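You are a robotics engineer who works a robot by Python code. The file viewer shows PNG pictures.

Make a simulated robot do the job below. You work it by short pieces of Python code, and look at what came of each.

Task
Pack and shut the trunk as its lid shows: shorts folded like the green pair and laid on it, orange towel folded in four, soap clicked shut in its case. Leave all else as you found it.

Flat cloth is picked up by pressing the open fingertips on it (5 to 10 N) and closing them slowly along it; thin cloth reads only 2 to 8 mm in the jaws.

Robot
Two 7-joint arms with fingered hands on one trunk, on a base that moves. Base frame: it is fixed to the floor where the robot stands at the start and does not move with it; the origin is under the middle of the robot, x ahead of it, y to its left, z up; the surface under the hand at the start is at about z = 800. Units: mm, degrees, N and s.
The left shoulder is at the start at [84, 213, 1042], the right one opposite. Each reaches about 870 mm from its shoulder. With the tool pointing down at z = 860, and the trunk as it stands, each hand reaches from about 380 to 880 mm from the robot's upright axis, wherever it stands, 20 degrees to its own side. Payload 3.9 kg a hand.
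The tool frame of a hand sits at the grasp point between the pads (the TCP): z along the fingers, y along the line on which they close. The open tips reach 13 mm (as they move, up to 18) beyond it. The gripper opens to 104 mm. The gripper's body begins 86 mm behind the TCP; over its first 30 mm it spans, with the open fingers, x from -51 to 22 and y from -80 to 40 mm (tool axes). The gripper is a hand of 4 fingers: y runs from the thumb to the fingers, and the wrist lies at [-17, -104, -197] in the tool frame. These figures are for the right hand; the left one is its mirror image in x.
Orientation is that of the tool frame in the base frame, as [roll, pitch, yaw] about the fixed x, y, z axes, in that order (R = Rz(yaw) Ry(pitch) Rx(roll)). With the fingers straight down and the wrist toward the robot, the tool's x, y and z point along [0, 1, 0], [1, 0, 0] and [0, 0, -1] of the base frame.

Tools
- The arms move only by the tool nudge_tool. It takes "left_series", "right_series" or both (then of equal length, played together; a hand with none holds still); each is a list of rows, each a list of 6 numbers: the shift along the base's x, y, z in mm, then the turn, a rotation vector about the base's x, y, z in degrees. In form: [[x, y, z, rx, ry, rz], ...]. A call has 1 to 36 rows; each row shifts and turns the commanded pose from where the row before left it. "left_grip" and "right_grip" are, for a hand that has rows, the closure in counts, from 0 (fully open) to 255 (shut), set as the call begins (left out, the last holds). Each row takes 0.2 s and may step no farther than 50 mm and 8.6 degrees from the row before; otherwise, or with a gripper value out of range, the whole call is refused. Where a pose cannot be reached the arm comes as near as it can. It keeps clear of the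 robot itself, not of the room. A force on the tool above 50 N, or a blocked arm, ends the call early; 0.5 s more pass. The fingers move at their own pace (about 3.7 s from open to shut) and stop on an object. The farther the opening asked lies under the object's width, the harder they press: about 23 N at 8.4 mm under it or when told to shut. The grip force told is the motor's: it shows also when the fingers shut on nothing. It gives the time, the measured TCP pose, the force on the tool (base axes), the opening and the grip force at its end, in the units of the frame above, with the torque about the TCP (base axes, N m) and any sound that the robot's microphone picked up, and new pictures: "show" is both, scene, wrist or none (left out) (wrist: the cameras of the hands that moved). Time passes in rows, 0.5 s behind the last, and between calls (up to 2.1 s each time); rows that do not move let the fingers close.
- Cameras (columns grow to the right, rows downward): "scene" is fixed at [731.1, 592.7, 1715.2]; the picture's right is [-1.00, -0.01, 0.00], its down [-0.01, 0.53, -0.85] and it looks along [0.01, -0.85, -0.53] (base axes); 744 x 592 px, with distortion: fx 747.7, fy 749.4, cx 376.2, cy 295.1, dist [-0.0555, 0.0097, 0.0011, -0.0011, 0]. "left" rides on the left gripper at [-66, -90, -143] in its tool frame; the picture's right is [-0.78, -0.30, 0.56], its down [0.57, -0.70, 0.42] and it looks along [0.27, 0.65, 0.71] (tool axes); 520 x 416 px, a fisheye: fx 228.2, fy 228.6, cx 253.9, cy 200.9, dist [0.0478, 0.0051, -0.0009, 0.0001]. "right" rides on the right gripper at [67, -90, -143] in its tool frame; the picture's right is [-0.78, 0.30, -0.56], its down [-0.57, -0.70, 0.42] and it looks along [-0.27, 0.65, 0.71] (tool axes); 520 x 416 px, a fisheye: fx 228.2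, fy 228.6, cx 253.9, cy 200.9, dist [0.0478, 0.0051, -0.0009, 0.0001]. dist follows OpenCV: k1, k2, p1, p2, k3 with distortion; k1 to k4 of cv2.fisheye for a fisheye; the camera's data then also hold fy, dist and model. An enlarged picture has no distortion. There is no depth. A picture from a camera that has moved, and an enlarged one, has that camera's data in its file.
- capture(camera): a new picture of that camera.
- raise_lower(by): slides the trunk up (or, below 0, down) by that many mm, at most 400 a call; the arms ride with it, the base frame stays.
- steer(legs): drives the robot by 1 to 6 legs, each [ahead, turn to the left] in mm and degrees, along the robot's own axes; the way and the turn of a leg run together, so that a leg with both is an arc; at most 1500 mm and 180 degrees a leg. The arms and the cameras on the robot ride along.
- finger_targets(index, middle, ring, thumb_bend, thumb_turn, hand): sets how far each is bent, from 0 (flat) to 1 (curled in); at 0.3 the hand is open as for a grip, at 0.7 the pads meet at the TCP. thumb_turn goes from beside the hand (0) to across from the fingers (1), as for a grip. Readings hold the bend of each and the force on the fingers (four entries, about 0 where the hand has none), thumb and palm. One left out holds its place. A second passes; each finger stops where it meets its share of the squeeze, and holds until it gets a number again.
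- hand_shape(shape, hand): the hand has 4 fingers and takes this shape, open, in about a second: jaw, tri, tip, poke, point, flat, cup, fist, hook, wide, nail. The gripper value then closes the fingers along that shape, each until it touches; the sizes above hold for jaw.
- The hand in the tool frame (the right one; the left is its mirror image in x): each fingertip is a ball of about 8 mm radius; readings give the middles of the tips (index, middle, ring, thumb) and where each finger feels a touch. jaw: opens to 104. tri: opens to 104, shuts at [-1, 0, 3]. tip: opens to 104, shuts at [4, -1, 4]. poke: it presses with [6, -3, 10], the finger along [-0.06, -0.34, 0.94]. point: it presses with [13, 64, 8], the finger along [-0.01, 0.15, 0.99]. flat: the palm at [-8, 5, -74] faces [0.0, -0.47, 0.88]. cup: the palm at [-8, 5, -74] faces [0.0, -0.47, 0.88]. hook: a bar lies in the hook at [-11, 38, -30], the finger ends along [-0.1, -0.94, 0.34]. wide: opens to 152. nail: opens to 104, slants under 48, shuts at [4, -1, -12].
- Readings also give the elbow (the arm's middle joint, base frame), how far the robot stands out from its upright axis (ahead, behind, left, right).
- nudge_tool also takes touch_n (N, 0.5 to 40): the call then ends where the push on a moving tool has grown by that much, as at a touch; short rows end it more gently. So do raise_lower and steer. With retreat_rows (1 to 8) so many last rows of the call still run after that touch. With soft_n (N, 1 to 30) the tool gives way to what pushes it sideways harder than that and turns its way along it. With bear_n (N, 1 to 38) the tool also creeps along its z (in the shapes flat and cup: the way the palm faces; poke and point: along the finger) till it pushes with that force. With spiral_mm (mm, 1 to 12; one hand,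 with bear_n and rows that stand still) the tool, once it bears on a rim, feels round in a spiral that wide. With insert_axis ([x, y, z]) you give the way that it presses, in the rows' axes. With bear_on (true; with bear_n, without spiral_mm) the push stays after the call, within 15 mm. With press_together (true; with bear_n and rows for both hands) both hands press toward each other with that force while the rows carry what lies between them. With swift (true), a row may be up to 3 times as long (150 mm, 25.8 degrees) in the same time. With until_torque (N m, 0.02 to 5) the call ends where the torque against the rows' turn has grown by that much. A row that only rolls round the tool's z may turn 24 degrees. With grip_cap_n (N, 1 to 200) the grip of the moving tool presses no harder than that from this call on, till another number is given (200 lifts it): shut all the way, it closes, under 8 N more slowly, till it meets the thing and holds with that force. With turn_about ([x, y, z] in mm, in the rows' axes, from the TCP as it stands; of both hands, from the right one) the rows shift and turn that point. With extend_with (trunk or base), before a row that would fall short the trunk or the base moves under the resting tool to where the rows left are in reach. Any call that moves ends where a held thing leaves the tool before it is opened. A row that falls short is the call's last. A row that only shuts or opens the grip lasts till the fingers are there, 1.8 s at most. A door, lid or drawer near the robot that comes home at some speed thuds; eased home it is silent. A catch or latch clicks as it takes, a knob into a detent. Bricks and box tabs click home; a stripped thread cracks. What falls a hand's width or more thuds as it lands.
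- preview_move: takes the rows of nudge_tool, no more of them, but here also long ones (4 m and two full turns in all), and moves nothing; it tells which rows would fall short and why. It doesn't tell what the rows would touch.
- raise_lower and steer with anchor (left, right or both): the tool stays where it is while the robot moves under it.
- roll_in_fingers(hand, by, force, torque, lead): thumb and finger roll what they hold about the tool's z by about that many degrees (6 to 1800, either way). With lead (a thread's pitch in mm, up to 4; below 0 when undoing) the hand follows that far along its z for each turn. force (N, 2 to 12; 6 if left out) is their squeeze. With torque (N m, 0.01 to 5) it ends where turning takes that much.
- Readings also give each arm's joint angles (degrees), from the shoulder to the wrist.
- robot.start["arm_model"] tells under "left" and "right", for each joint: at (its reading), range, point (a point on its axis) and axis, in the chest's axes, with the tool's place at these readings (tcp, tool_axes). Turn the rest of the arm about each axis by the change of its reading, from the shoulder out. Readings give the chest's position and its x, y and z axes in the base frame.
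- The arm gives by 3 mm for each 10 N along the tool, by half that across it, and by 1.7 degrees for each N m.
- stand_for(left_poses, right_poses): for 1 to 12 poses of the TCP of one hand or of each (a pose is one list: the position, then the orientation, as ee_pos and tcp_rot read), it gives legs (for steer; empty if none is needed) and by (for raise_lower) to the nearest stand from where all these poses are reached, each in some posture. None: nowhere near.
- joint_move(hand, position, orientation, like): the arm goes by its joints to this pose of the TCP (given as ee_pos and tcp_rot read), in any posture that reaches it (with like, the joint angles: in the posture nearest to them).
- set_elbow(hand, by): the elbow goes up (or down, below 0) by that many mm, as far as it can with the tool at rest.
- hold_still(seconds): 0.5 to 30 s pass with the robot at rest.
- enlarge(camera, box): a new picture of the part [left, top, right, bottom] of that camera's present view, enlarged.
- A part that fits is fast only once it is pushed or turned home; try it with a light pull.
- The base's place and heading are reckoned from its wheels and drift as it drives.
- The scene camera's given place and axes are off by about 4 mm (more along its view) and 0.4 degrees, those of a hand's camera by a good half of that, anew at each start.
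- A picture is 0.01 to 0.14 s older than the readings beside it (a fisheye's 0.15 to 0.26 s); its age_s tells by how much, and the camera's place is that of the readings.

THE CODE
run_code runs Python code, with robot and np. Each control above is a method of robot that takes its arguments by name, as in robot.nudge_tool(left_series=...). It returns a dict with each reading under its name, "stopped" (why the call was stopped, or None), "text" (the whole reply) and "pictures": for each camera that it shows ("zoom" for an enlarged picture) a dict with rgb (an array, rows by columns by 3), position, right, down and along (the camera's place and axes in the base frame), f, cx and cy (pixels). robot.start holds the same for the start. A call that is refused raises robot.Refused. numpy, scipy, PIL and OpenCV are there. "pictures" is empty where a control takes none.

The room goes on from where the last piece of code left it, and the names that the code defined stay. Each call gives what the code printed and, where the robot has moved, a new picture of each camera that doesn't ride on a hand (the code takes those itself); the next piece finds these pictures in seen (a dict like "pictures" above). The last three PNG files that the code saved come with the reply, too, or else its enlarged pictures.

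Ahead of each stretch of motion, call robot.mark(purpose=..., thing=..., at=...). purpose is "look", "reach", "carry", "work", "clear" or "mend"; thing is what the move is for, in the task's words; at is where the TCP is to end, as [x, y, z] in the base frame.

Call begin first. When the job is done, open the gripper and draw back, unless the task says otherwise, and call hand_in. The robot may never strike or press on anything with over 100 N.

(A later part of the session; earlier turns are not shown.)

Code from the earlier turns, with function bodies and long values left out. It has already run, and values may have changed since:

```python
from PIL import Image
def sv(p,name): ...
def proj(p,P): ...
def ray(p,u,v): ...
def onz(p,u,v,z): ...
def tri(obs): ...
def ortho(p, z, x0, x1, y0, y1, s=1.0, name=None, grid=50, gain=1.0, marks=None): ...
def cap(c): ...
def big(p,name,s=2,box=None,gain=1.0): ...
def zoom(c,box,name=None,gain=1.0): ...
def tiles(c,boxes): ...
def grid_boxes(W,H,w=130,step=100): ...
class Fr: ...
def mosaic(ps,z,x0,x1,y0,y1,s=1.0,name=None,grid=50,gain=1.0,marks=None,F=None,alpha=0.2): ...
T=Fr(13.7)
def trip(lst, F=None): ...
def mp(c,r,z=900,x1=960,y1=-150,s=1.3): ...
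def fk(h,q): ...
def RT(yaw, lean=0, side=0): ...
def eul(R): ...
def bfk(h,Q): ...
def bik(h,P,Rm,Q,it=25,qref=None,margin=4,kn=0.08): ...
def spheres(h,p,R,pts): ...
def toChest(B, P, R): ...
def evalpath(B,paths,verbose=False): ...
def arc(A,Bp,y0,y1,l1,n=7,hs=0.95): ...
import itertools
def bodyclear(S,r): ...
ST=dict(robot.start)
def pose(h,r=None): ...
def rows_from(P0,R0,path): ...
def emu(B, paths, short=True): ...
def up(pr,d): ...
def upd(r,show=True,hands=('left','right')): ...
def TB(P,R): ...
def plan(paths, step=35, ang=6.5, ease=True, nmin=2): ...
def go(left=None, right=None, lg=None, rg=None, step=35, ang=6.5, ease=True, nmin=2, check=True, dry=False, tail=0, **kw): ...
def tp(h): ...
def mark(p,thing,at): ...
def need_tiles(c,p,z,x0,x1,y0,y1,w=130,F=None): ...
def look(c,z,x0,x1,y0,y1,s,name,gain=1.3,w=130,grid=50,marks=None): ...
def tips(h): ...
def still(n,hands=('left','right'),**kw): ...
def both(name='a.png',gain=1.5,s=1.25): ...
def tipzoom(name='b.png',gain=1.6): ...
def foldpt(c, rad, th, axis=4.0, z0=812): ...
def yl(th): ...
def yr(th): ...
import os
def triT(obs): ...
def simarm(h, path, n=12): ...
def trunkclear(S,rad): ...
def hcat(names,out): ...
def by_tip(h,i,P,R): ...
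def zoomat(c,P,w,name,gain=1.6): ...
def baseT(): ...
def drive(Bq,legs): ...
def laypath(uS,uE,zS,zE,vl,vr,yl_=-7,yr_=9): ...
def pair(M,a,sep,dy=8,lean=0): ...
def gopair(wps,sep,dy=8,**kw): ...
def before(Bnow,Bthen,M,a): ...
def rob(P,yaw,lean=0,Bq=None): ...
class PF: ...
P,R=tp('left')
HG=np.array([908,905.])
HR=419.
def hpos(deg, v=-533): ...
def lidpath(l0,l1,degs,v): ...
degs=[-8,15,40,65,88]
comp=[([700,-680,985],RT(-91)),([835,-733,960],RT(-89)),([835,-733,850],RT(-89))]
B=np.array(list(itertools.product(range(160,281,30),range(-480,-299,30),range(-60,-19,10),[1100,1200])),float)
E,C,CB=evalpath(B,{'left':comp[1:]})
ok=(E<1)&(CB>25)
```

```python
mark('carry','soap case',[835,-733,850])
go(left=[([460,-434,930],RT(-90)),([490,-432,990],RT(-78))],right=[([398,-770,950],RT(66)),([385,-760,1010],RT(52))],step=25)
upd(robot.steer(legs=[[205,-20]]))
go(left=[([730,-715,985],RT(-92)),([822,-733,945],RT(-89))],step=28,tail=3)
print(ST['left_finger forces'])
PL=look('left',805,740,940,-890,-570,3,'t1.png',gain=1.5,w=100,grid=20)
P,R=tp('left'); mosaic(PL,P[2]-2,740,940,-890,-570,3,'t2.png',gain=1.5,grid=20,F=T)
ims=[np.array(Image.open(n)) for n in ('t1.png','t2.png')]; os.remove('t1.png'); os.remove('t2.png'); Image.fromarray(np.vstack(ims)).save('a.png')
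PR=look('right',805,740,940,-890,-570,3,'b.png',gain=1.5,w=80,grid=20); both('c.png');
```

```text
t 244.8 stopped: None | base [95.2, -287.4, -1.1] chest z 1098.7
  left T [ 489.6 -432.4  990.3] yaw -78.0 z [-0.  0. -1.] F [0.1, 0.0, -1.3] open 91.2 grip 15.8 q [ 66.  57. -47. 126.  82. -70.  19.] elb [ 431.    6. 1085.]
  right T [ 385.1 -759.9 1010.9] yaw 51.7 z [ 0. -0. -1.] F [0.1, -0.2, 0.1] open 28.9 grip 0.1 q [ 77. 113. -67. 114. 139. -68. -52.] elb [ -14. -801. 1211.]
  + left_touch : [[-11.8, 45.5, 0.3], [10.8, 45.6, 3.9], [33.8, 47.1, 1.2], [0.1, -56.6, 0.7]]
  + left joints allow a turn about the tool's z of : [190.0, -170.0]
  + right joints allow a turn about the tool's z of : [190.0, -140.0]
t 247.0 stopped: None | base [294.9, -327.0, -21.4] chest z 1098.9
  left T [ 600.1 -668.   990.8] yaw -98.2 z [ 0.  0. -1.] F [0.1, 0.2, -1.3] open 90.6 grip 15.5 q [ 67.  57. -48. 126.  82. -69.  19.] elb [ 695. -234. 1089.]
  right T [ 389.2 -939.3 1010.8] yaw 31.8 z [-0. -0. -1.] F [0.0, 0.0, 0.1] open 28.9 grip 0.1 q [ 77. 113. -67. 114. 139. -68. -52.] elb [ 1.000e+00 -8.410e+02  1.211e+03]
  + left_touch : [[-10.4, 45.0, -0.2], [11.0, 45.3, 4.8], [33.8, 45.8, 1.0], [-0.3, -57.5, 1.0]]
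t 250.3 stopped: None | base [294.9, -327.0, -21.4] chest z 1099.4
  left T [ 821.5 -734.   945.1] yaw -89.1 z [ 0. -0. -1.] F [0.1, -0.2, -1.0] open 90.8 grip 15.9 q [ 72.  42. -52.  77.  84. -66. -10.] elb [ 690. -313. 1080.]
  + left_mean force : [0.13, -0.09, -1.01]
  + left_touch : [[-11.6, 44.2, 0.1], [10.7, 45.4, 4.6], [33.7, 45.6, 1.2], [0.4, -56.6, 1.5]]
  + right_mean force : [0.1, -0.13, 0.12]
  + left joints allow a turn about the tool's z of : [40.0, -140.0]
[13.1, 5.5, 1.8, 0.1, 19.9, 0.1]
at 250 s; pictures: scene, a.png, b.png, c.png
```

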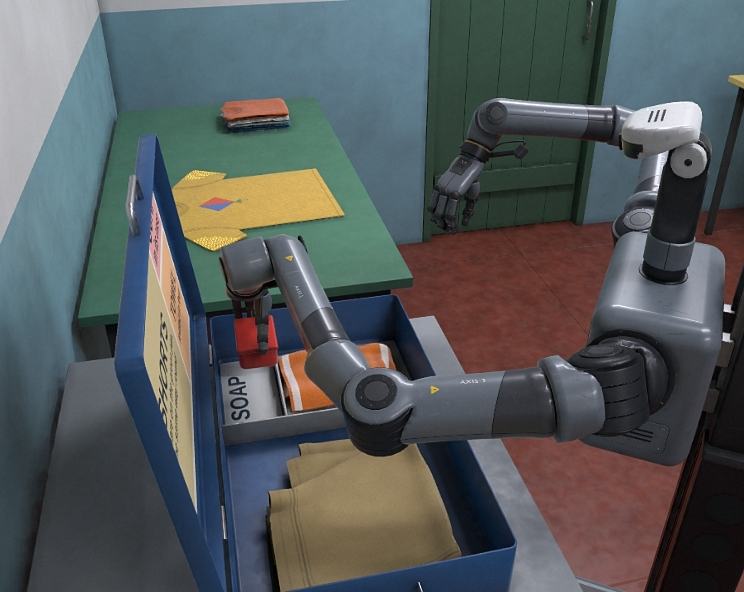

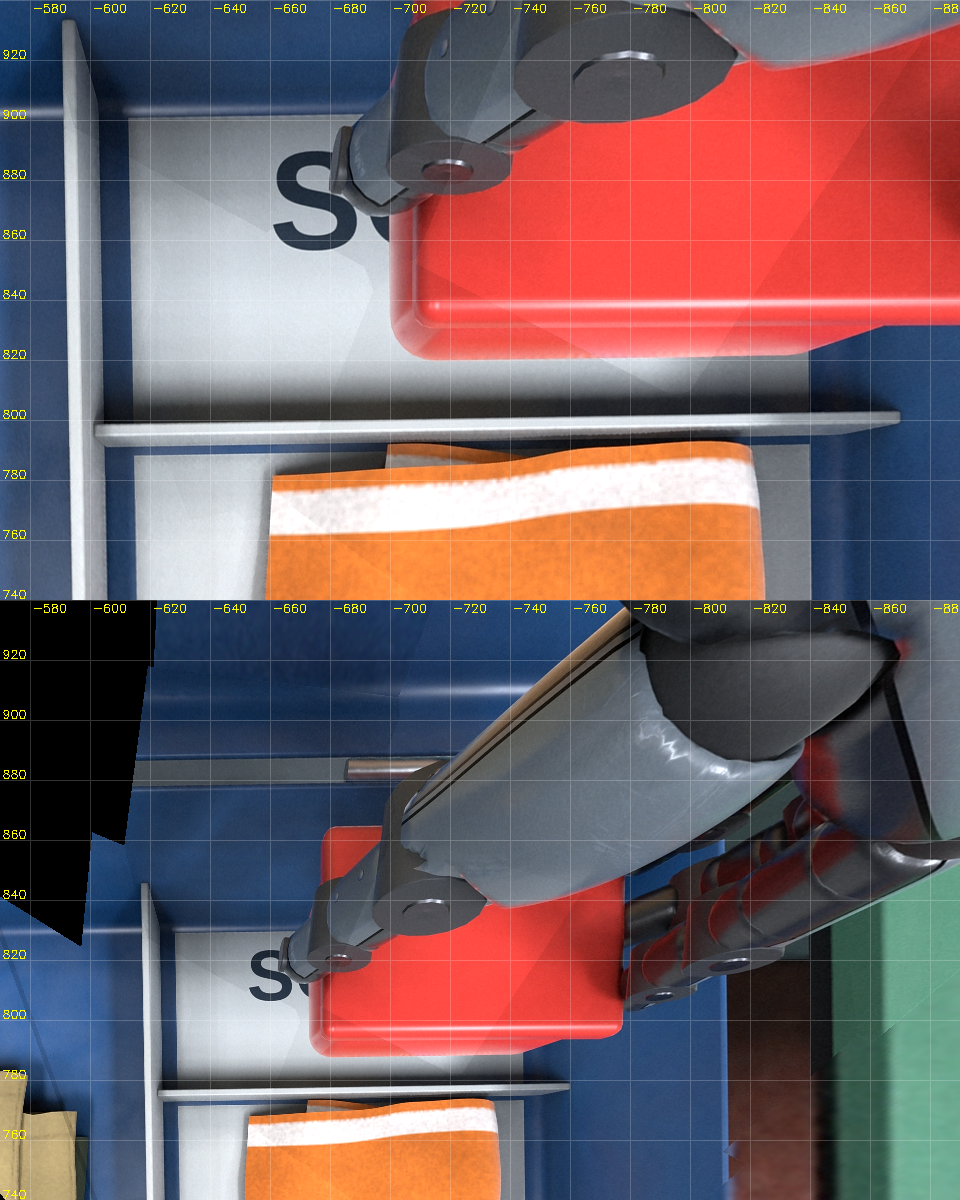

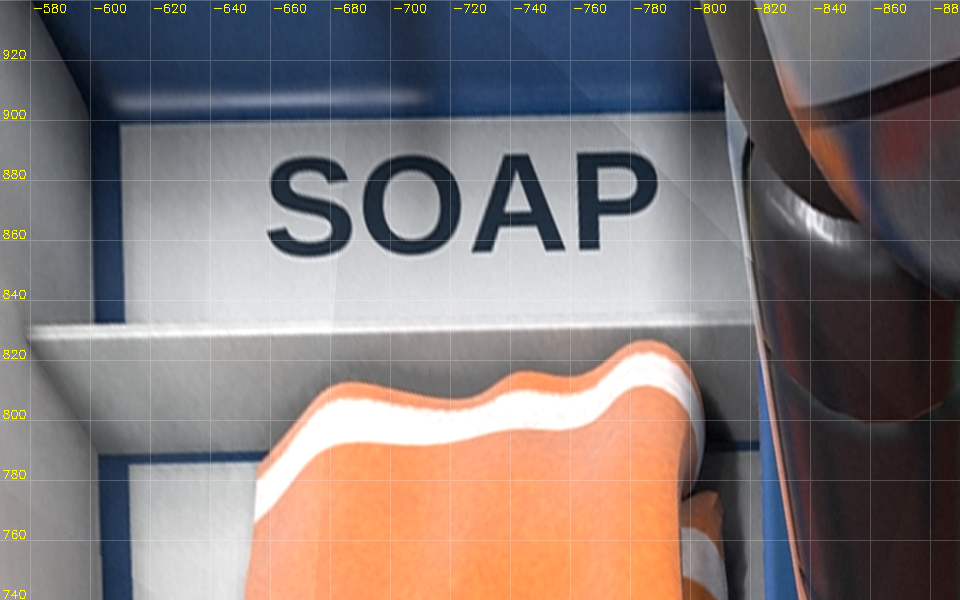

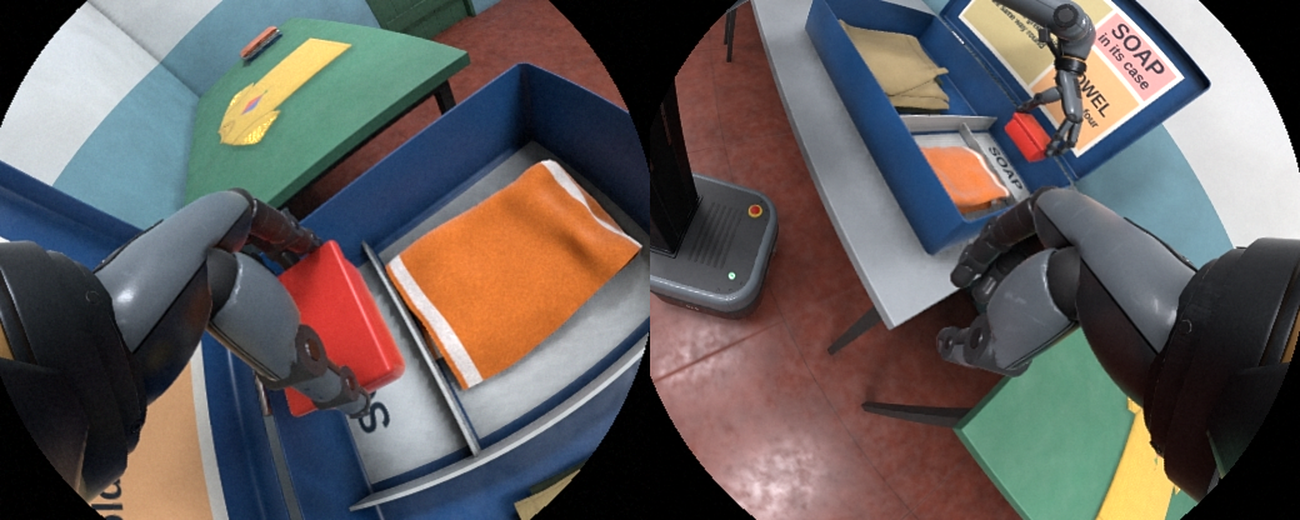

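```python
go(left=[([838,-734,905],RT(-89.1)),([841,-734,860],RT(-89.1))],step=18)
P,R=tp('left')
go(left=(P+[0,0,-18],R),step=3,ease=False,touch_n=2.5)
upd(robot.hold_still(seconds=0.5),hands=('left',))
zoomat('left',[848,-728,830],200,'t1.png',1.6); zoomat('right',[848,-728,830],50,'t2.png',1.5); hcat(['t1.png','t2.png'],'c.png')
```

```text
t 253.0 stopped: None | base [294.7, -326.9, -21.4] chest z 1099.4
  left T [ 841.8 -732.6  859.9] yaw -89.1 z [-0.    0.01 -1.  ] F [0.2, -0.1, -1.1] open 90.8 grip 15.5 q [ 67.  38. -54.  69.  82. -60. -16.] elb [ 682. -323. 1045.]
  + left_touch : [[-11.1, 44.8, 0.0], [10.9, 44.6, 4.5], [34.1, 45.9, 1.3], [0.1, -57.6, 1.3]]
  + left joints allow a turn about the tool's z of : [30.0, -130.0]
t 254.8 stopped: stopped in row 7 (left hand): the force on the tool changed by as much as was asked; the commanded pose now lies on the row's line, as far along as the tool got | base [294.7, -326.9, -21.4] chest z 1099.2
  left T [ 842.1 -733.4  849.7] yaw -89.1 z [-0.    0.01 -1.  ] F [0.2, -0.2, -0.1] open 90.6 grip 16.3 q [ 67.  37. -55.  68.  83. -58. -17.] elb [ 680. -324. 1045.]
  + left_touch : [[-10.7, 44.2, 0.9], [11.4, 45.4, 4.7], [34.1, 46.0, 1.2], [-0.5, -57.1, 1.4]]
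  + left joints allow a turn about the tool's z of : [30.0, -130.0]
  + stopped in row 7 (left hand) : the force on the tool changed by as much as was asked; the commanded pose now lies on the row's line, as far along as the tool got
t 255.3 stopped: None | base [294.7, -326.9, -21.4] chest z 1099.2
  left T [ 842.1 -732.7  849.5] yaw -89.1 z [-0.    0.01 -1.  ] F [0.1, -0.5, 0.3] open 90.6 grip 16.3 q [ 67.  38. -55.  69.  83. -58. -17.] elb [ 680. -323. 1044.]
  + left_mean force : [0.08, -0.42, 0.01]
  + left_touch : [[-11.2, 44.6, 0.2], [11.0, 44.1, 4.7], [33.8, 45.9, 1.4], [-0.9, -56.9, 1.0]]
  + right_mean force : [-0.01, -0.14, 0.08]
at 255 s; pictures: scene, c.png
```

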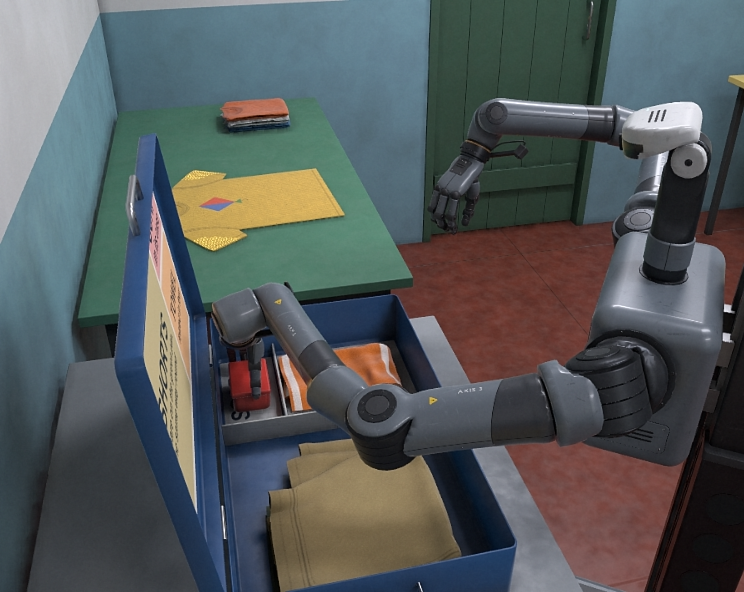

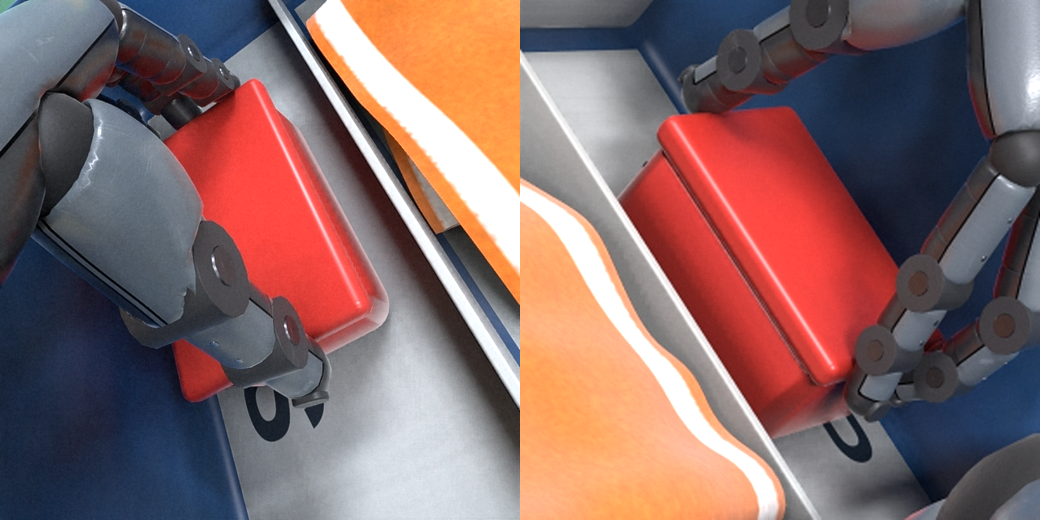

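```python
P,R=tp('left')
mark('clear','soap case',[835,-730,940])
go(left=(P+[0,0.5,0.3],R),lg=46,nmin=4,ease=False)
go(left=([838,-733,905],R),step=18,ease=False)
mark('reach','trunk lid handle',[962,-544,1310])
pl=[([800,-700,1010],RT(-80)),([775,-630,1150],RT(-45,-6)),([815,-548,1345],RT(0,-14))]
for o in simarm('left',pl): print(trunkclear(o[2],o[3]),o[0],o[1])
go(left=pl,lg=150,step=36,tail=3,grip_cap_n=200)
both('b.png',1.4); zs=zoom('scene',[190,280,540,592],'c.png',1.3)
PL=look('left',820,500,930,-880,-190,1.6,'a.png',gain=1.6,w=110)
```

```text
t 257.8 stopped: None | base [294.7, -326.9, -21.4] chest z 1099.2
  left T [ 841.5 -732.7  849.2] yaw -89.1 z [-0.    0.01 -1.  ] F [0.2, -0.2, 0.4] open 125.2 grip 0.0 q [ 67.  38. -55.  69.  83. -58. -17.] elb [ 681. -323. 1044.]
  + left joints allow a turn about the tool's z of : [30.0, -130.0]
t 259.0 stopped: None | base [294.7, -326.9, -21.4] chest z 1099.2
  left T [ 838.5 -733.2  905.6] yaw -89.0 z [-0.    0.01 -1.  ] F [0.4, -0.2, -0.2] open 125.2 grip 0.0 q [ 70.  40. -53.  72.  84. -63. -14.] elb [ 686. -322. 1065.]
  + left joints allow a turn about the tool's z of : [30.0, -130.0]
(np.float64(102.0), np.float64(65.0)) [ 73.  52. -50.  93.  82. -70.   9.] 0.0
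(np.float64(172.0), np.float64(108.0)) [ 82.  66. -46. 112.  73. -86.  52.] 0.0
(np.float64(216.0), np.float64(119.0)) [ 116.   61.  -63.   87.   66. -114.   71.] 0.0
t 263.2 stopped: None | base [294.7, -326.9, -21.4] chest z 1100.0
  left T [ 814.5 -548.2 1344.4] yaw -0.1 z [ 0.24 -0.   -0.97] F [-0.1, -0.5, 0.1] open 61.4 grip 0.0 q [ 121.   63.  -72.   88.   72. -110.   73.] elb [ 636. -247. 1303.]
  + left_mean force : [0.16, -0.17, 0.26]
  + right_mean force : [0.07, -0.15, 0.1]
  + left joints allow a turn about the tool's z of : [120.0, -60.0]
at 263 s; pictures: scene, b.png, c.png, a.png
```

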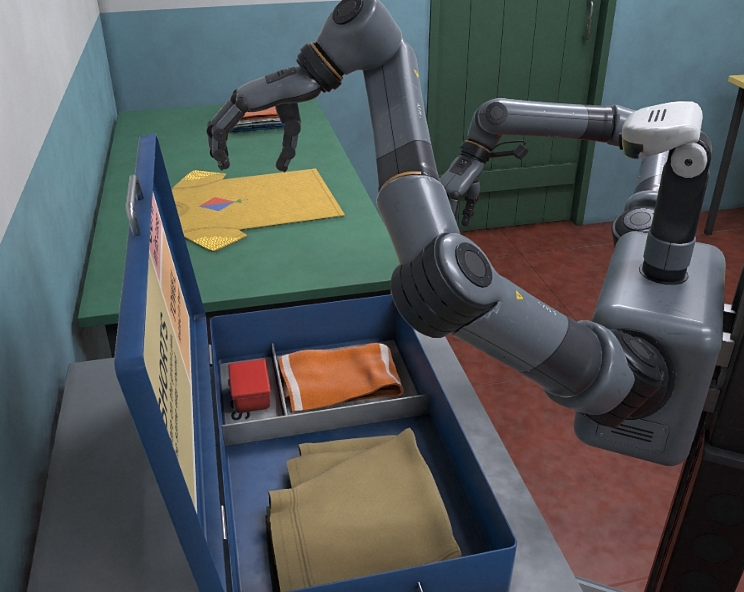

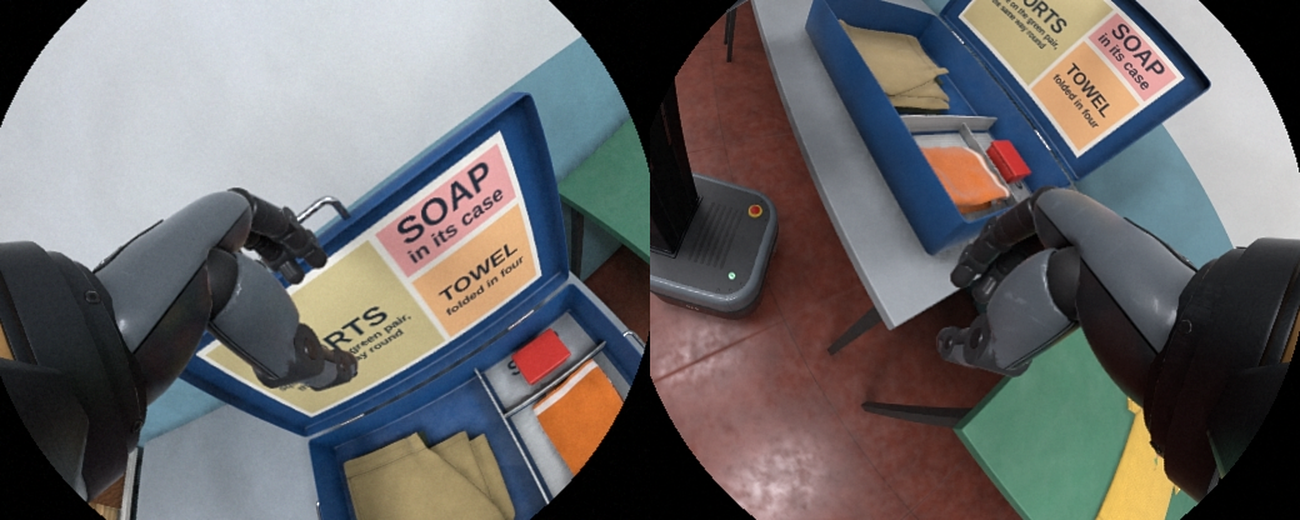

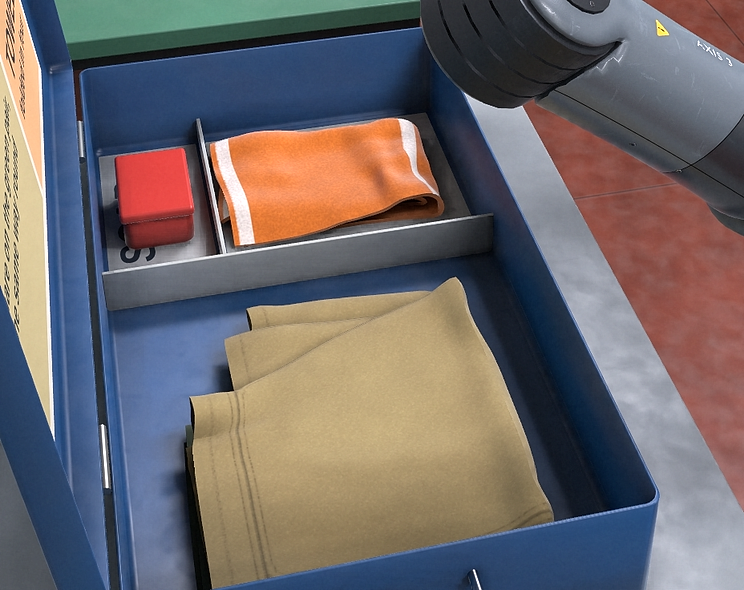

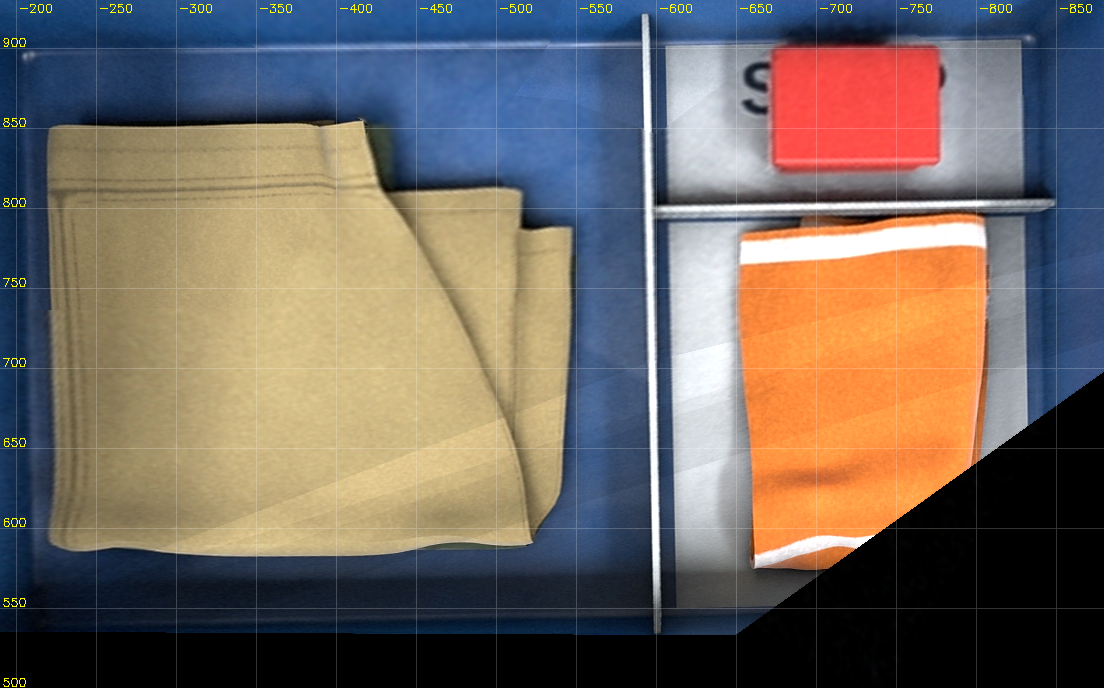

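```python
za=zoom('left',[205,120,325,240],'a.png',1.6)
zb=zoom('left',[230,200,480,400],'b.png',1.8)
zc=zoom('scene',[105,100,315,268],'c.png',1.2)
Ls=cap('left'); Rs=cap('right')
print(proj(Rs,T.b([967,-530,1320])),proj(za,T.b([[967,-480,1320],[968,-582,1320]])),proj(zb,T.b([[908,-305,905],[910,-765,905]])))
print('tips in scene zoom',proj(zc,T.b(tips('left'))))
```

```text
[378.65920344 -21.6653923 ] [[ 40.38791497 356.19946216]
 [266.39765521 176.21197089]] [[ 58.39780197 185.95099643]
 [253.47786256  89.16693629]]
tips in scene zoom [[377.7932239  198.65576042]
 [380.99163543 218.93539668]
 [381.34870425 228.84475256]
 [586.59283531 231.76174783]]
at 263 s; pictures: a.png, b.png, c.png
```

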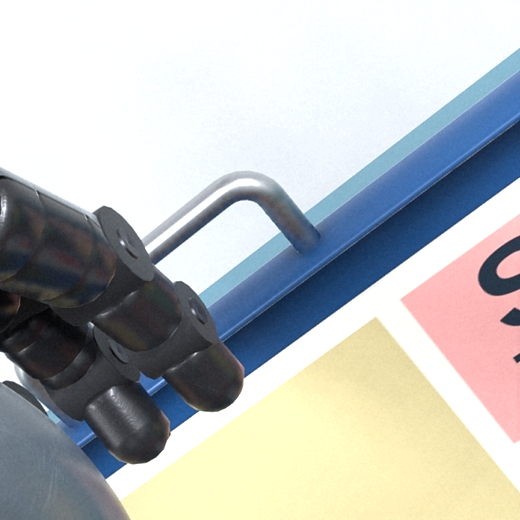

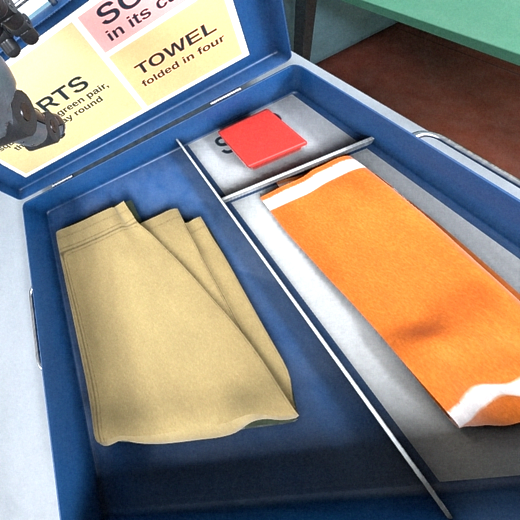

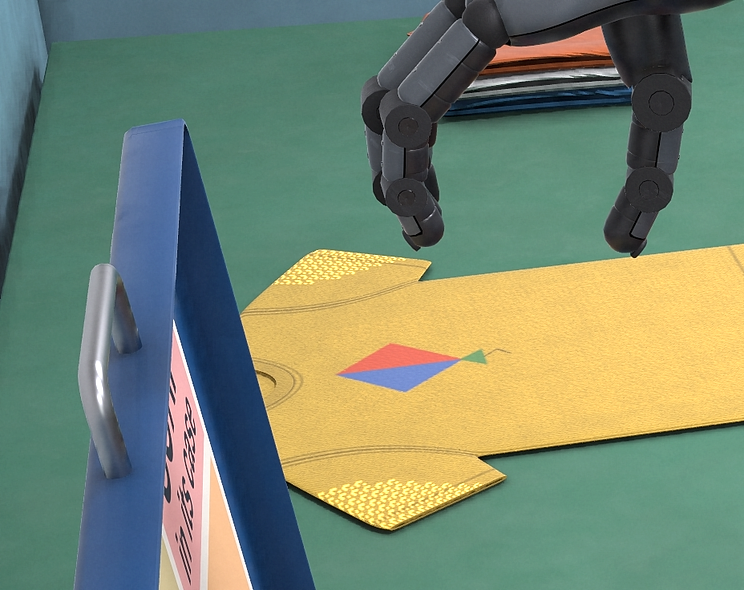

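```python
zs2=dict(zc); tp_=T.b(tips('left'))
d=np.mean([ (lambda o,dd,X: X-(o+dd*((X-o)@dd)))(zc['position'],ray(zc,*px),X) for px,X in (((624,232),tp_[3]),((426,229),tp_[2]))],0); print('shift',d)
zs2['position']=zc['position']+d
for nm,a,b in (('post R foot',(308,244),(128,345)),('bar corner R',(248,184),(103,277))):
    X,e=tri([(za,*a),(zs2,*b)]); print(nm,T.t(X).round(1),e)
X,e=tri([(Ls,523/1.25,95/1.25),(zs2,184,122)]); print('lid top right rim',T.t(X).round(1),e)
for px in ((160,242),(225,190)):
    print('bar on z=1320',T.t(onz(za,*px,1320)).round(1))
mosaic(PL+need_tiles('left',Ls,906,880,940,-860,-200,100),906,850,960,-880,-190,1.7,'a.png',gain=2.2,grid=20,F=T)
mosaic(need_tiles('right',Rs,906,880,940,-860,-200,80)+[Rs],906,850,960,-880,-190,1.7,'b.png',gain=2.2,grid=20,F=T);
```

```text
shift [14.99522719  2.35105478  0.92696332]
post R foot [ 969.1 -578.2 1290.7] [1.8, 1.8]
bar corner R [ 973.6 -575.5 1320.8] [1.6, 1.6]
lid top right rim [ 952.8 -829.6 1292.5] [1.2, 1.2]
bar on z=1320 [ 978.8 -537.8 1320. ]
bar on z=1320 [ 979. -567. 1320.]
at 263 s; pictures: a.png, b.png
```

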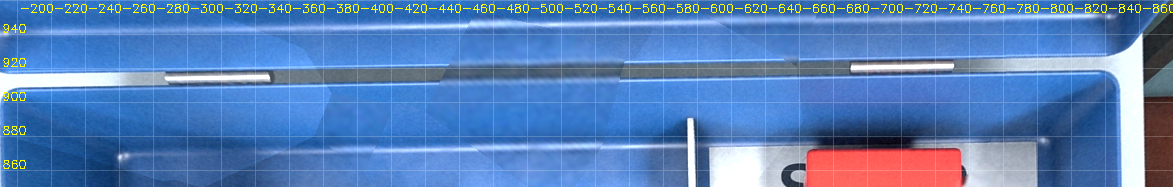

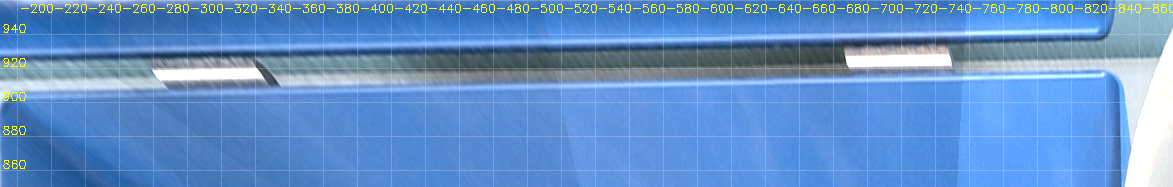

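```python
HG=np.array([918.7,906.5]); HR=421.2; A0=-7.6; A1=87.7; VH=-537
def lp(d,l0=-8,l1=-35):
    R=RT(0.9,l0+(l1-l0)*(d-A0)/(A1-A0)); return (hpos(d,VH)+R[:,2]*8,R)
def backz(pr,d): return (pr[0]-pr[1][:,2]*d,pr[1])
B1=baseT()
for z in (1100,1150,1200):
  for dm in (22,35):
    for back in ([-230,20],[-270,25]):
        B1z=B1.copy(); B1z[3]=z; B2=drive(B1z,[back])
        p=[(*backz(lp(A0),38),B1z),(*lp(A0),B1z),(*lp(8),B1z),(*lp(dm),B1z),(*lp(dm),B2),(*lp(50),B2),(*lp(70),B2),(*lp(A1),B2),(*backz(lp(A1),50),B2)]
        print(z,dm,back,B2.round(),emu(B1,{'left':p})[:170])
```

```text
1100 22 [-230, 20] [   2. -290.  -15. 1100.] left hand would fall short: row 1, 5, 6 (row 1: the arm is stretched; short by 8.0 mm and 0.0 degrees; another posture of the arm reaches the last pose; with extend_with 
1100 22 [-270, 25] [ -38. -284.  -10. 1100.] left hand would fall short: row 1, 5, 6 (row 1: the arm is stretched; short by 8.0 mm and 0.0 degrees; another posture of the arm reaches the last pose; with extend_with 
1100 35 [-230, 20] [   2. -290.  -15. 1100.] left hand would fall short: row 1 (row 1: the arm is stretched; short by 8.0 mm and 0.0 degrees; another posture of the arm reaches the last pose; with extend_with the ro
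1100 35 [-270, 25] [ -38. -284.  -10. 1100.] left hand would fall short: row 1, 5 (row 1: the arm is stretched; short by 8.0 mm and 0.0 degrees; another posture of the arm reaches the last pose; with extend_with the
1150 22 [-230, 20] [   2. -290.  -15. 1150.] left hand would fall short: row 5, 6 (row 5: the arm is stretched; short by 48.0 mm and 2.0 degrees; another posture of the arm reaches the last pose; with extend_with th
1150 22 [-270, 25] [ -38. -284.  -10. 1150.] left hand would fall short: row 5, 6 (row 5: the arm is stretched; short by 112.0 mm and 7.0 degrees; another posture of the arm reaches the last pose; with extend_with t
1150 35 [-230, 20] [   2. -290.  -15. 1150.] every row is in reach
1150 35 [-270, 25] [ -38. -284.  -10. 1150.] left hand would fall short: row 5 (row 5: the arm is stretched; short by 9.0 mm and 1.0 degrees; another posture of the arm reaches the last pose; with extend_with the ro
1200 22 [-230, 20] [   2. -290.  -15. 1200.] left hand would fall short: row 5 (row 5: the arm is stretched; short by 25.0 mm and 1.0 degrees; another posture of the arm reaches the last pose; with extend_with the r
1200 22 [-270, 25] [ -38. -284.  -10. 1200.] left hand would fall short: row 5, 6 (row 5: the arm is stretched; short by 88.0 mm and 5.0 degrees; another posture of the arm reaches the last pose; with extend_with th
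1200 35 [-230, 20] [   2. -290.  -15. 1200.] every row is in reach
1200 35 [-270, 25] [ -38. -284.  -10. 1200.] every row is in reach
at 263 s; pictures: scene
```

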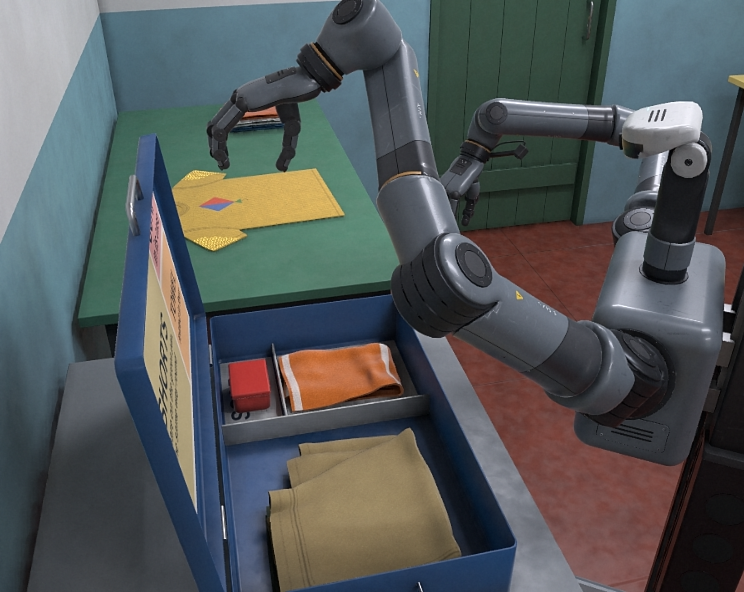

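```python
mark('reach','trunk lid handle',lp(A0)[0])
upd(robot.raise_lower(by=60),show=False)
pg=backz(lp(A0),38)
go(left=[([925,-540,1385],RT(0.5,-11)),pg],lg=198,step=24,tail=3)
print(tips('left').round(1))
zc=zoom('scene',[85,90,245,250],'c.png',1.3); zoomat('left',[974,-530,1324],110,'b.png',1.5);
```

```text
t 267.0 stopped: None | base [294.7, -326.9, -21.4] chest z 1159.7
  left T [ 969.9 -537.4 1354.1] yaw 0.8 z [ 0.14  0.   -0.99] F [0.1, -0.3, 0.3] open 32.1 grip 0.1 q [115.  54. -77.  55.  69. -93.  55.] elb [ 650. -298. 1337.]
  + left_mean force : [0.25, -0.31, 0.3]
  + right_mean force : [-0.01, -0.09, 0.05]
  + left joints allow a turn about the tool's z of : [60.0, -20.0]
[[ 995.7 -546.6 1354.1]
 [ 995.3 -525.8 1353.2]
 [ 995.1 -505.  1357.9]
 [ 945.7 -537.6 1347.2]]
at 267 s; pictures: scene, c.png, b.png
```

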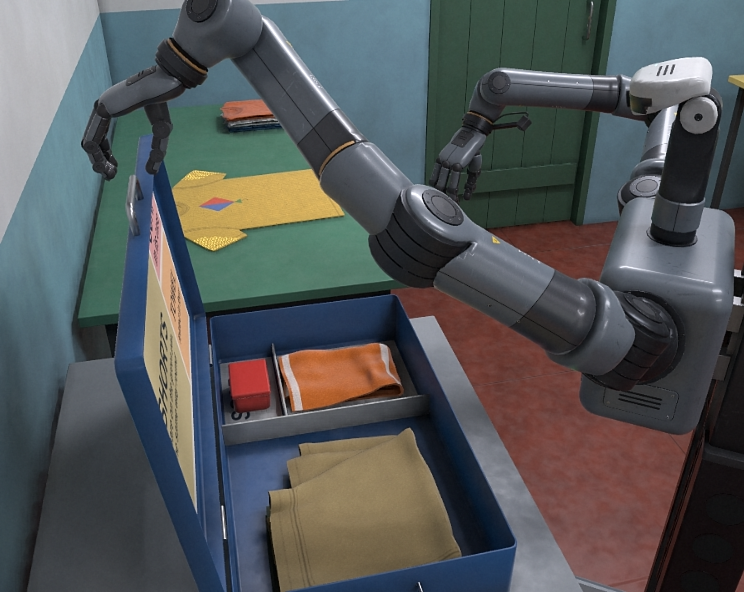

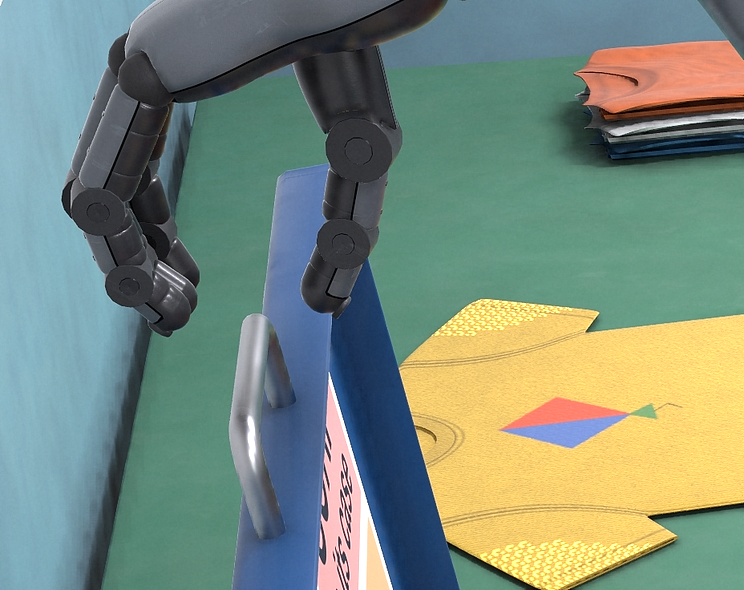

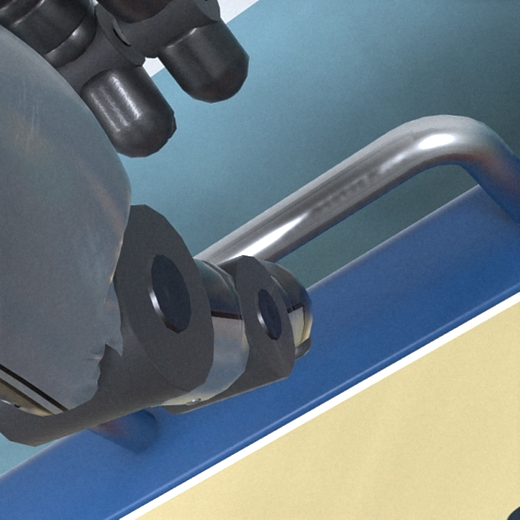

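```python
zl=zoomat('left',[974,-530,1324],110,'t1.png',1.5); os.remove('t1.png')
tp_=T.b(tips('left')); zs2=dict(zc)
d=np.mean([ (lambda o,dd,X: X-(o+dd*((X-o)@dd)))(zc['position'],ray(zc,*px),X) for px,X in (((324,289),tp_[3]),((169,312),tp_[2]))],0); print('shift',d)
zs2['position']=zc['position']+d
for nm,a,b in (('bar corner R',(440,141),(256,330)),('post L foot',(138,436),(268,532))):
    X,e=tri([(zl,*a),(zs2,*b)]); print(nm,T.t(X).round(1),e)
# the bar's axis as the meet of two planes
def plane(p,a,b): n=np.cross(ray(p,*a),ray(p,*b)); n/=np.linalg.norm(n); return n,n@p['position']
n1,d1=plane(zl,(240,250),(380,162)); n2,d2=plane(zs2,(253,345),(245,410))
for v in (-500,-537,-560):
    n3=T.R[:,1]; print(T.t(np.linalg.solve(np.array([n1,n2,n3]),[d1,d2,v])).round(1))
```

```text
shift [15.43453375  5.44429811  0.2000147 ]
bar corner R [ 974.9 -573.1 1320.3] [0.5, 0.5]
post L foot [ 970.7 -467.9 1289.3] [1.4, 1.4]
[ 975.3 -500.  1322.8]
[ 975.  -537.  1323.6]
[ 974.8 -560.  1324.1]
at 267 s; pictures: 1509_zoom.png
```

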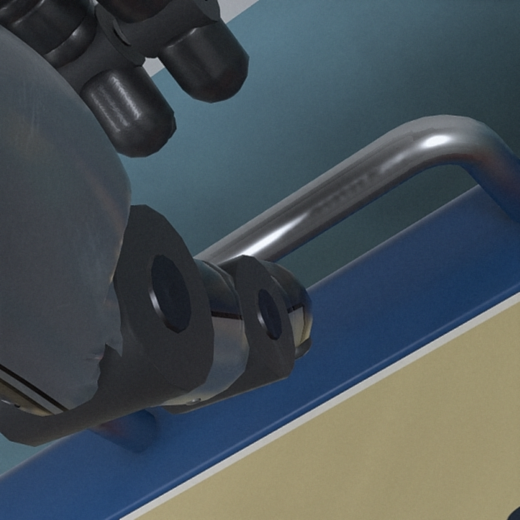

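```python
VH=-533; HR=float(np.hypot(975-HG[0],1323.5-HG[1])); A0=-np.degrees(np.arctan2(975-HG[0],1323.5-HG[1])); print(HR,A0,lp(A0)[0])
go(left=lp(A0),step=8,ease=False,touch_n=4)
mark('work','trunk lid',lp(A1)[0])
r=still(7,hands=('left',),left_grip=255)
print(ST['left_fingertips'],ST['left_finger forces'],ST['left_moment'])
zc=zoom('scene',[85,110,225,250],'c.png',1.3); zoomat('left',[974,-530,1324],130,'b.png',1.5);
```

```text
420.78342410318396 -7.689122472117189 [ 976.11324745 -532.98251171 1315.57785545]
t 269.0 stopped: None | base [294.7, -326.9, -21.4] chest z 1159.7
  left T [ 976.4 -532.6 1315.7] yaw 1.1 z [ 0.14  0.   -0.99] F [0.2, 0.0, 0.3] open 32.1 grip 0.0 q [110.  59. -76.  64.  68. -92.  59.] elb [ 662. -273. 1319.]
  + left joints allow a turn about the tool's z of : [70.0, -40.0]
t 271.5 stopped: None | base [294.7, -326.9, -21.4] chest z 1159.6
  left T [ 975.5 -533.  1312.2] yaw 1.0 z [ 0.14  0.   -0.99] F [-4.1, -1.2, -1.1] open 0.2 grip 23.4 q [110.  59. -76.  65.  68. -92.  60.] elb [ 663. -272. 1318.]
  + left_mean force : [-1.03, -0.44, 0.24]
  + left_touch : [[-6.1, 2.1, -4.4], [9.2, -0.1, -1.6], [29.3, 2.8, -5.4], [0.7, -3.6, -4.7]]
  + right_mean force : [-0.09, -0.18, 0.12]
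  + left joints allow a turn about the tool's z of : [70.0, -40.0]
[[-7.0, 3.9, 1.6], [11.1, 0.7, 3.6], [30.1, 5.9, -0.8], [0.1, -6.9, 0.9]] [8.3, 4.1, 1.9, 0.0, 18.4, 0.0] [0.03, 0.0, 0.0]
at 272 s; pictures: scene, c.png, b.png
```

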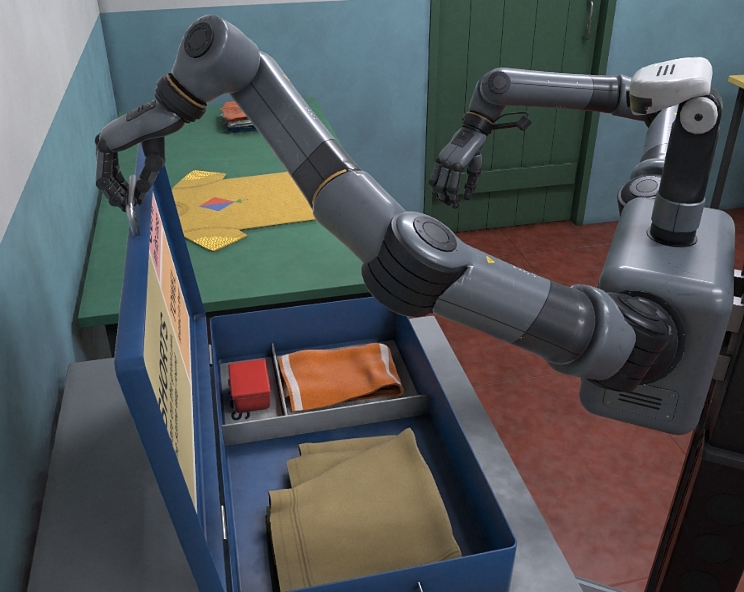

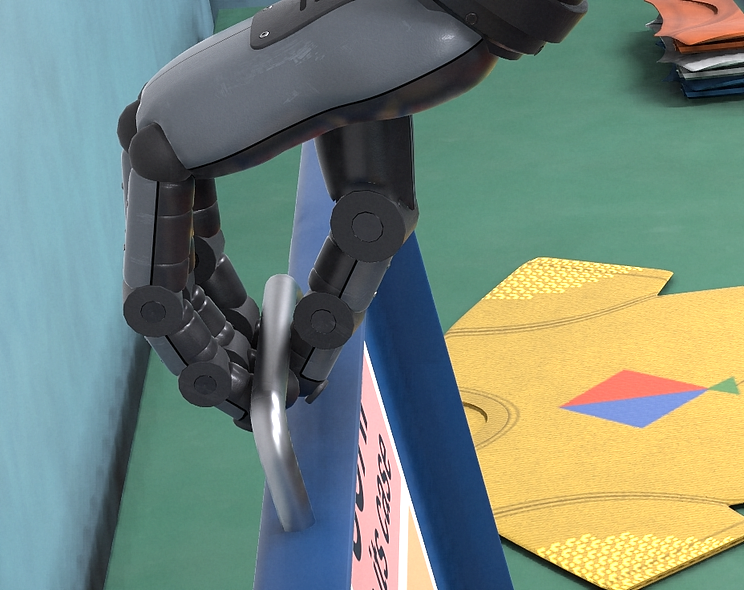

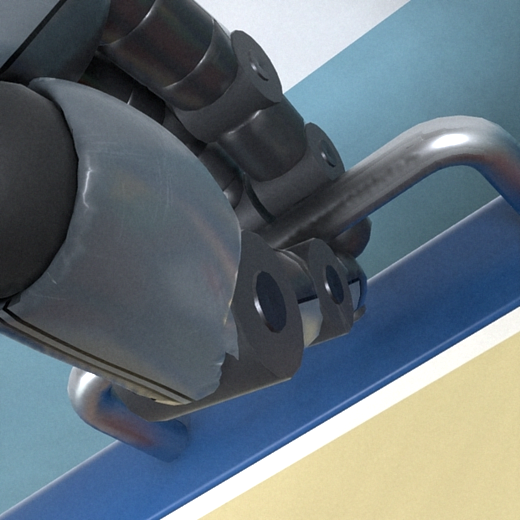

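```python
DEP=11.0
def lp(d,l0=-8,l1=-35):
    R=RT(0.9,l0+(l1-l0)*(d-A0)/(A1-A0)); return (hpos(d,VH)+R[:,2]*DEP,R)
def lidforce(d):
    F=T.R.T@np.array(ST['left_contact_force']); a=np.radians(d)
    er=np.array([-np.sin(a),0,np.cos(a)]); et=np.array([-np.cos(a),0,-np.sin(a)])
    print('  radial',round(F@er,1),'along the swing',round(F@et,1),'side',round(F[1],1),'M',ST['left_moment'],ST['left_fingertips'])
go(left=[lp(d) for d in (-3,3,9,15)],step=16,tail=1); lidforce(15)
zc=zoom('scene',[150,90,350,290],'c.png',1.3)
```

```text
t 274.5 stopped: None | base [294.7, -326.9, -21.4] chest z 1158.7
  left T [ 815.2 -534.8 1302.4] yaw 0.9 z [ 0.25  0.   -0.97] F [3.3, -3.8, -0.1] open 0.0 grip 22.9 q [ 111.   74.  -72.  109.   71. -106.   85.] elb [ 652. -196. 1324.]
  + left_touch : [[-5.9, 2.5, -2.8], None, [29.9, 3.9, -8.4], [-0.8, -2.3, -4.2]]
  + left joints allow a turn about the tool's z of : [150.0, -90.0]
  radial -0.7 along the swing -2.2 side -4.5 M [0.02, 0.1, -0.02] [[-6.8, 4.2, 3.1], [11.1, 0.7, 3.6], [30.1, 5.9, -0.8], [0.3, -5.2, 1.3]]
at 275 s; pictures: scene, c.png
```

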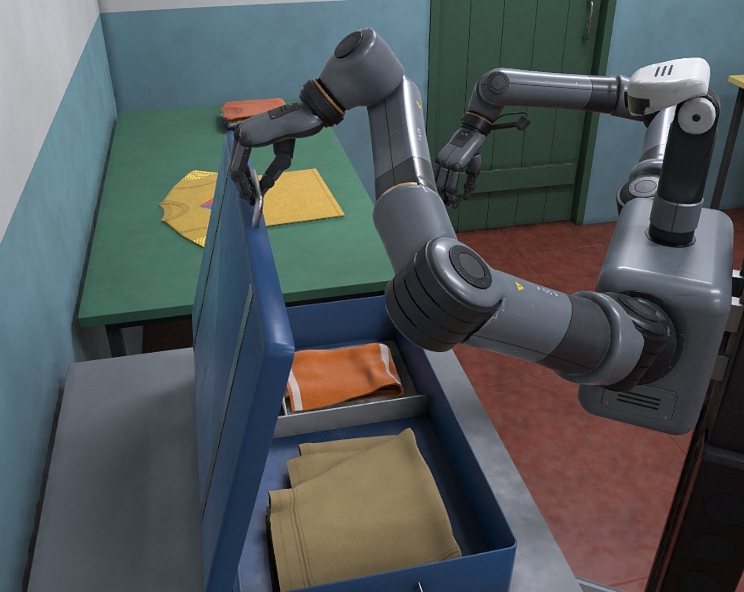

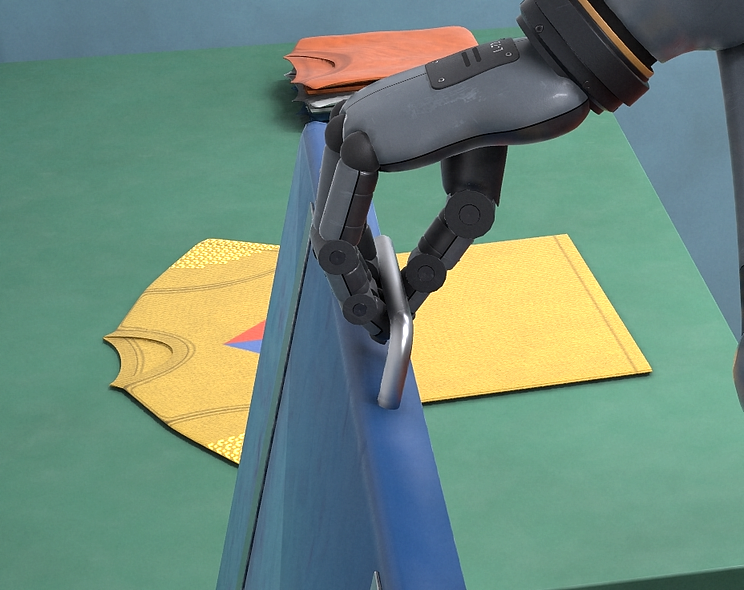

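```python
print(tp('left'),tp('right'),baseT())
both('s0.png',1.0)
```

```text
(array([ 815.23452185, -534.79399247, 1302.4       ]), array([[-1.39620953e-02,  9.69338897e-01,  2.45330722e-01],
       [ 9.99896432e-01,  1.43917699e-02,  4.13600359e-05],
       [-3.49065142e-03,  2.45305891e-01, -9.69439444e-01]])) (array([ 389.97120088, -940.82742439, 1069.7       ]), array([[-0.5269558 ,  0.84988752, -0.00296668],
       [ 0.84989269,  0.52695259, -0.00183942],
       [ 0.        , -0.00349065, -0.99999391]])) [ 208.89313571 -387.39560897  -35.1        1158.7       ]
at 275 s; pictures: s0.png
```

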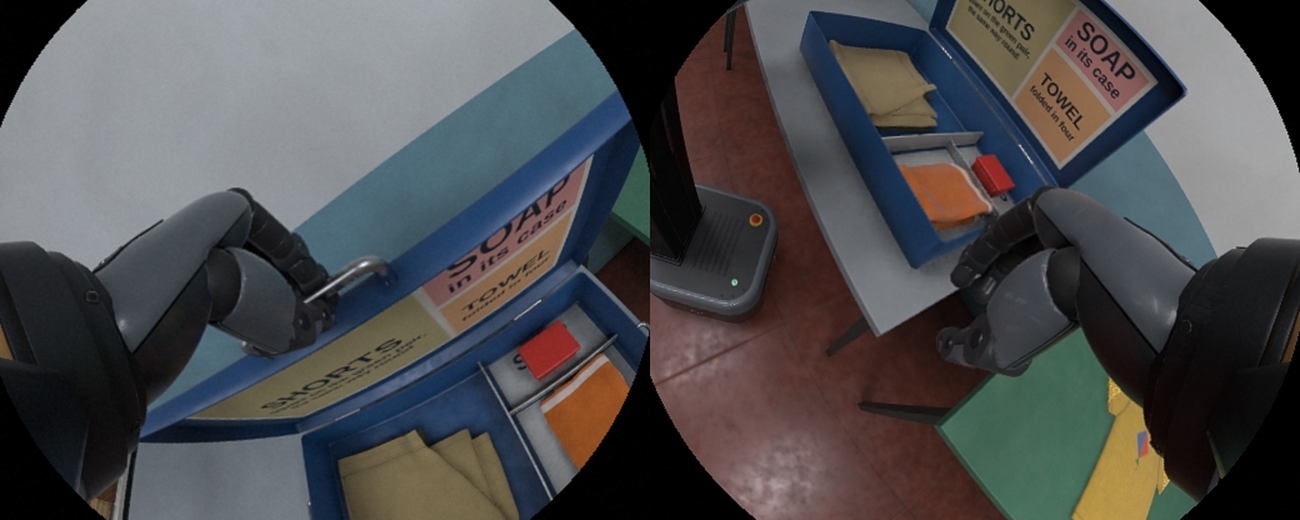

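```python
zoom('right',[100,10,300,210],'s1.png',1.6)
zoom('left',[220,216,420,416],'s2.png',1.6)
p=cap('scene'); Image.fromarray(p['rgb']).resize((1116,888),Image.LANCZOS).save('s3.png')
```

```text
at 275 s; pictures: s1.png, s2.png, s3.png
```

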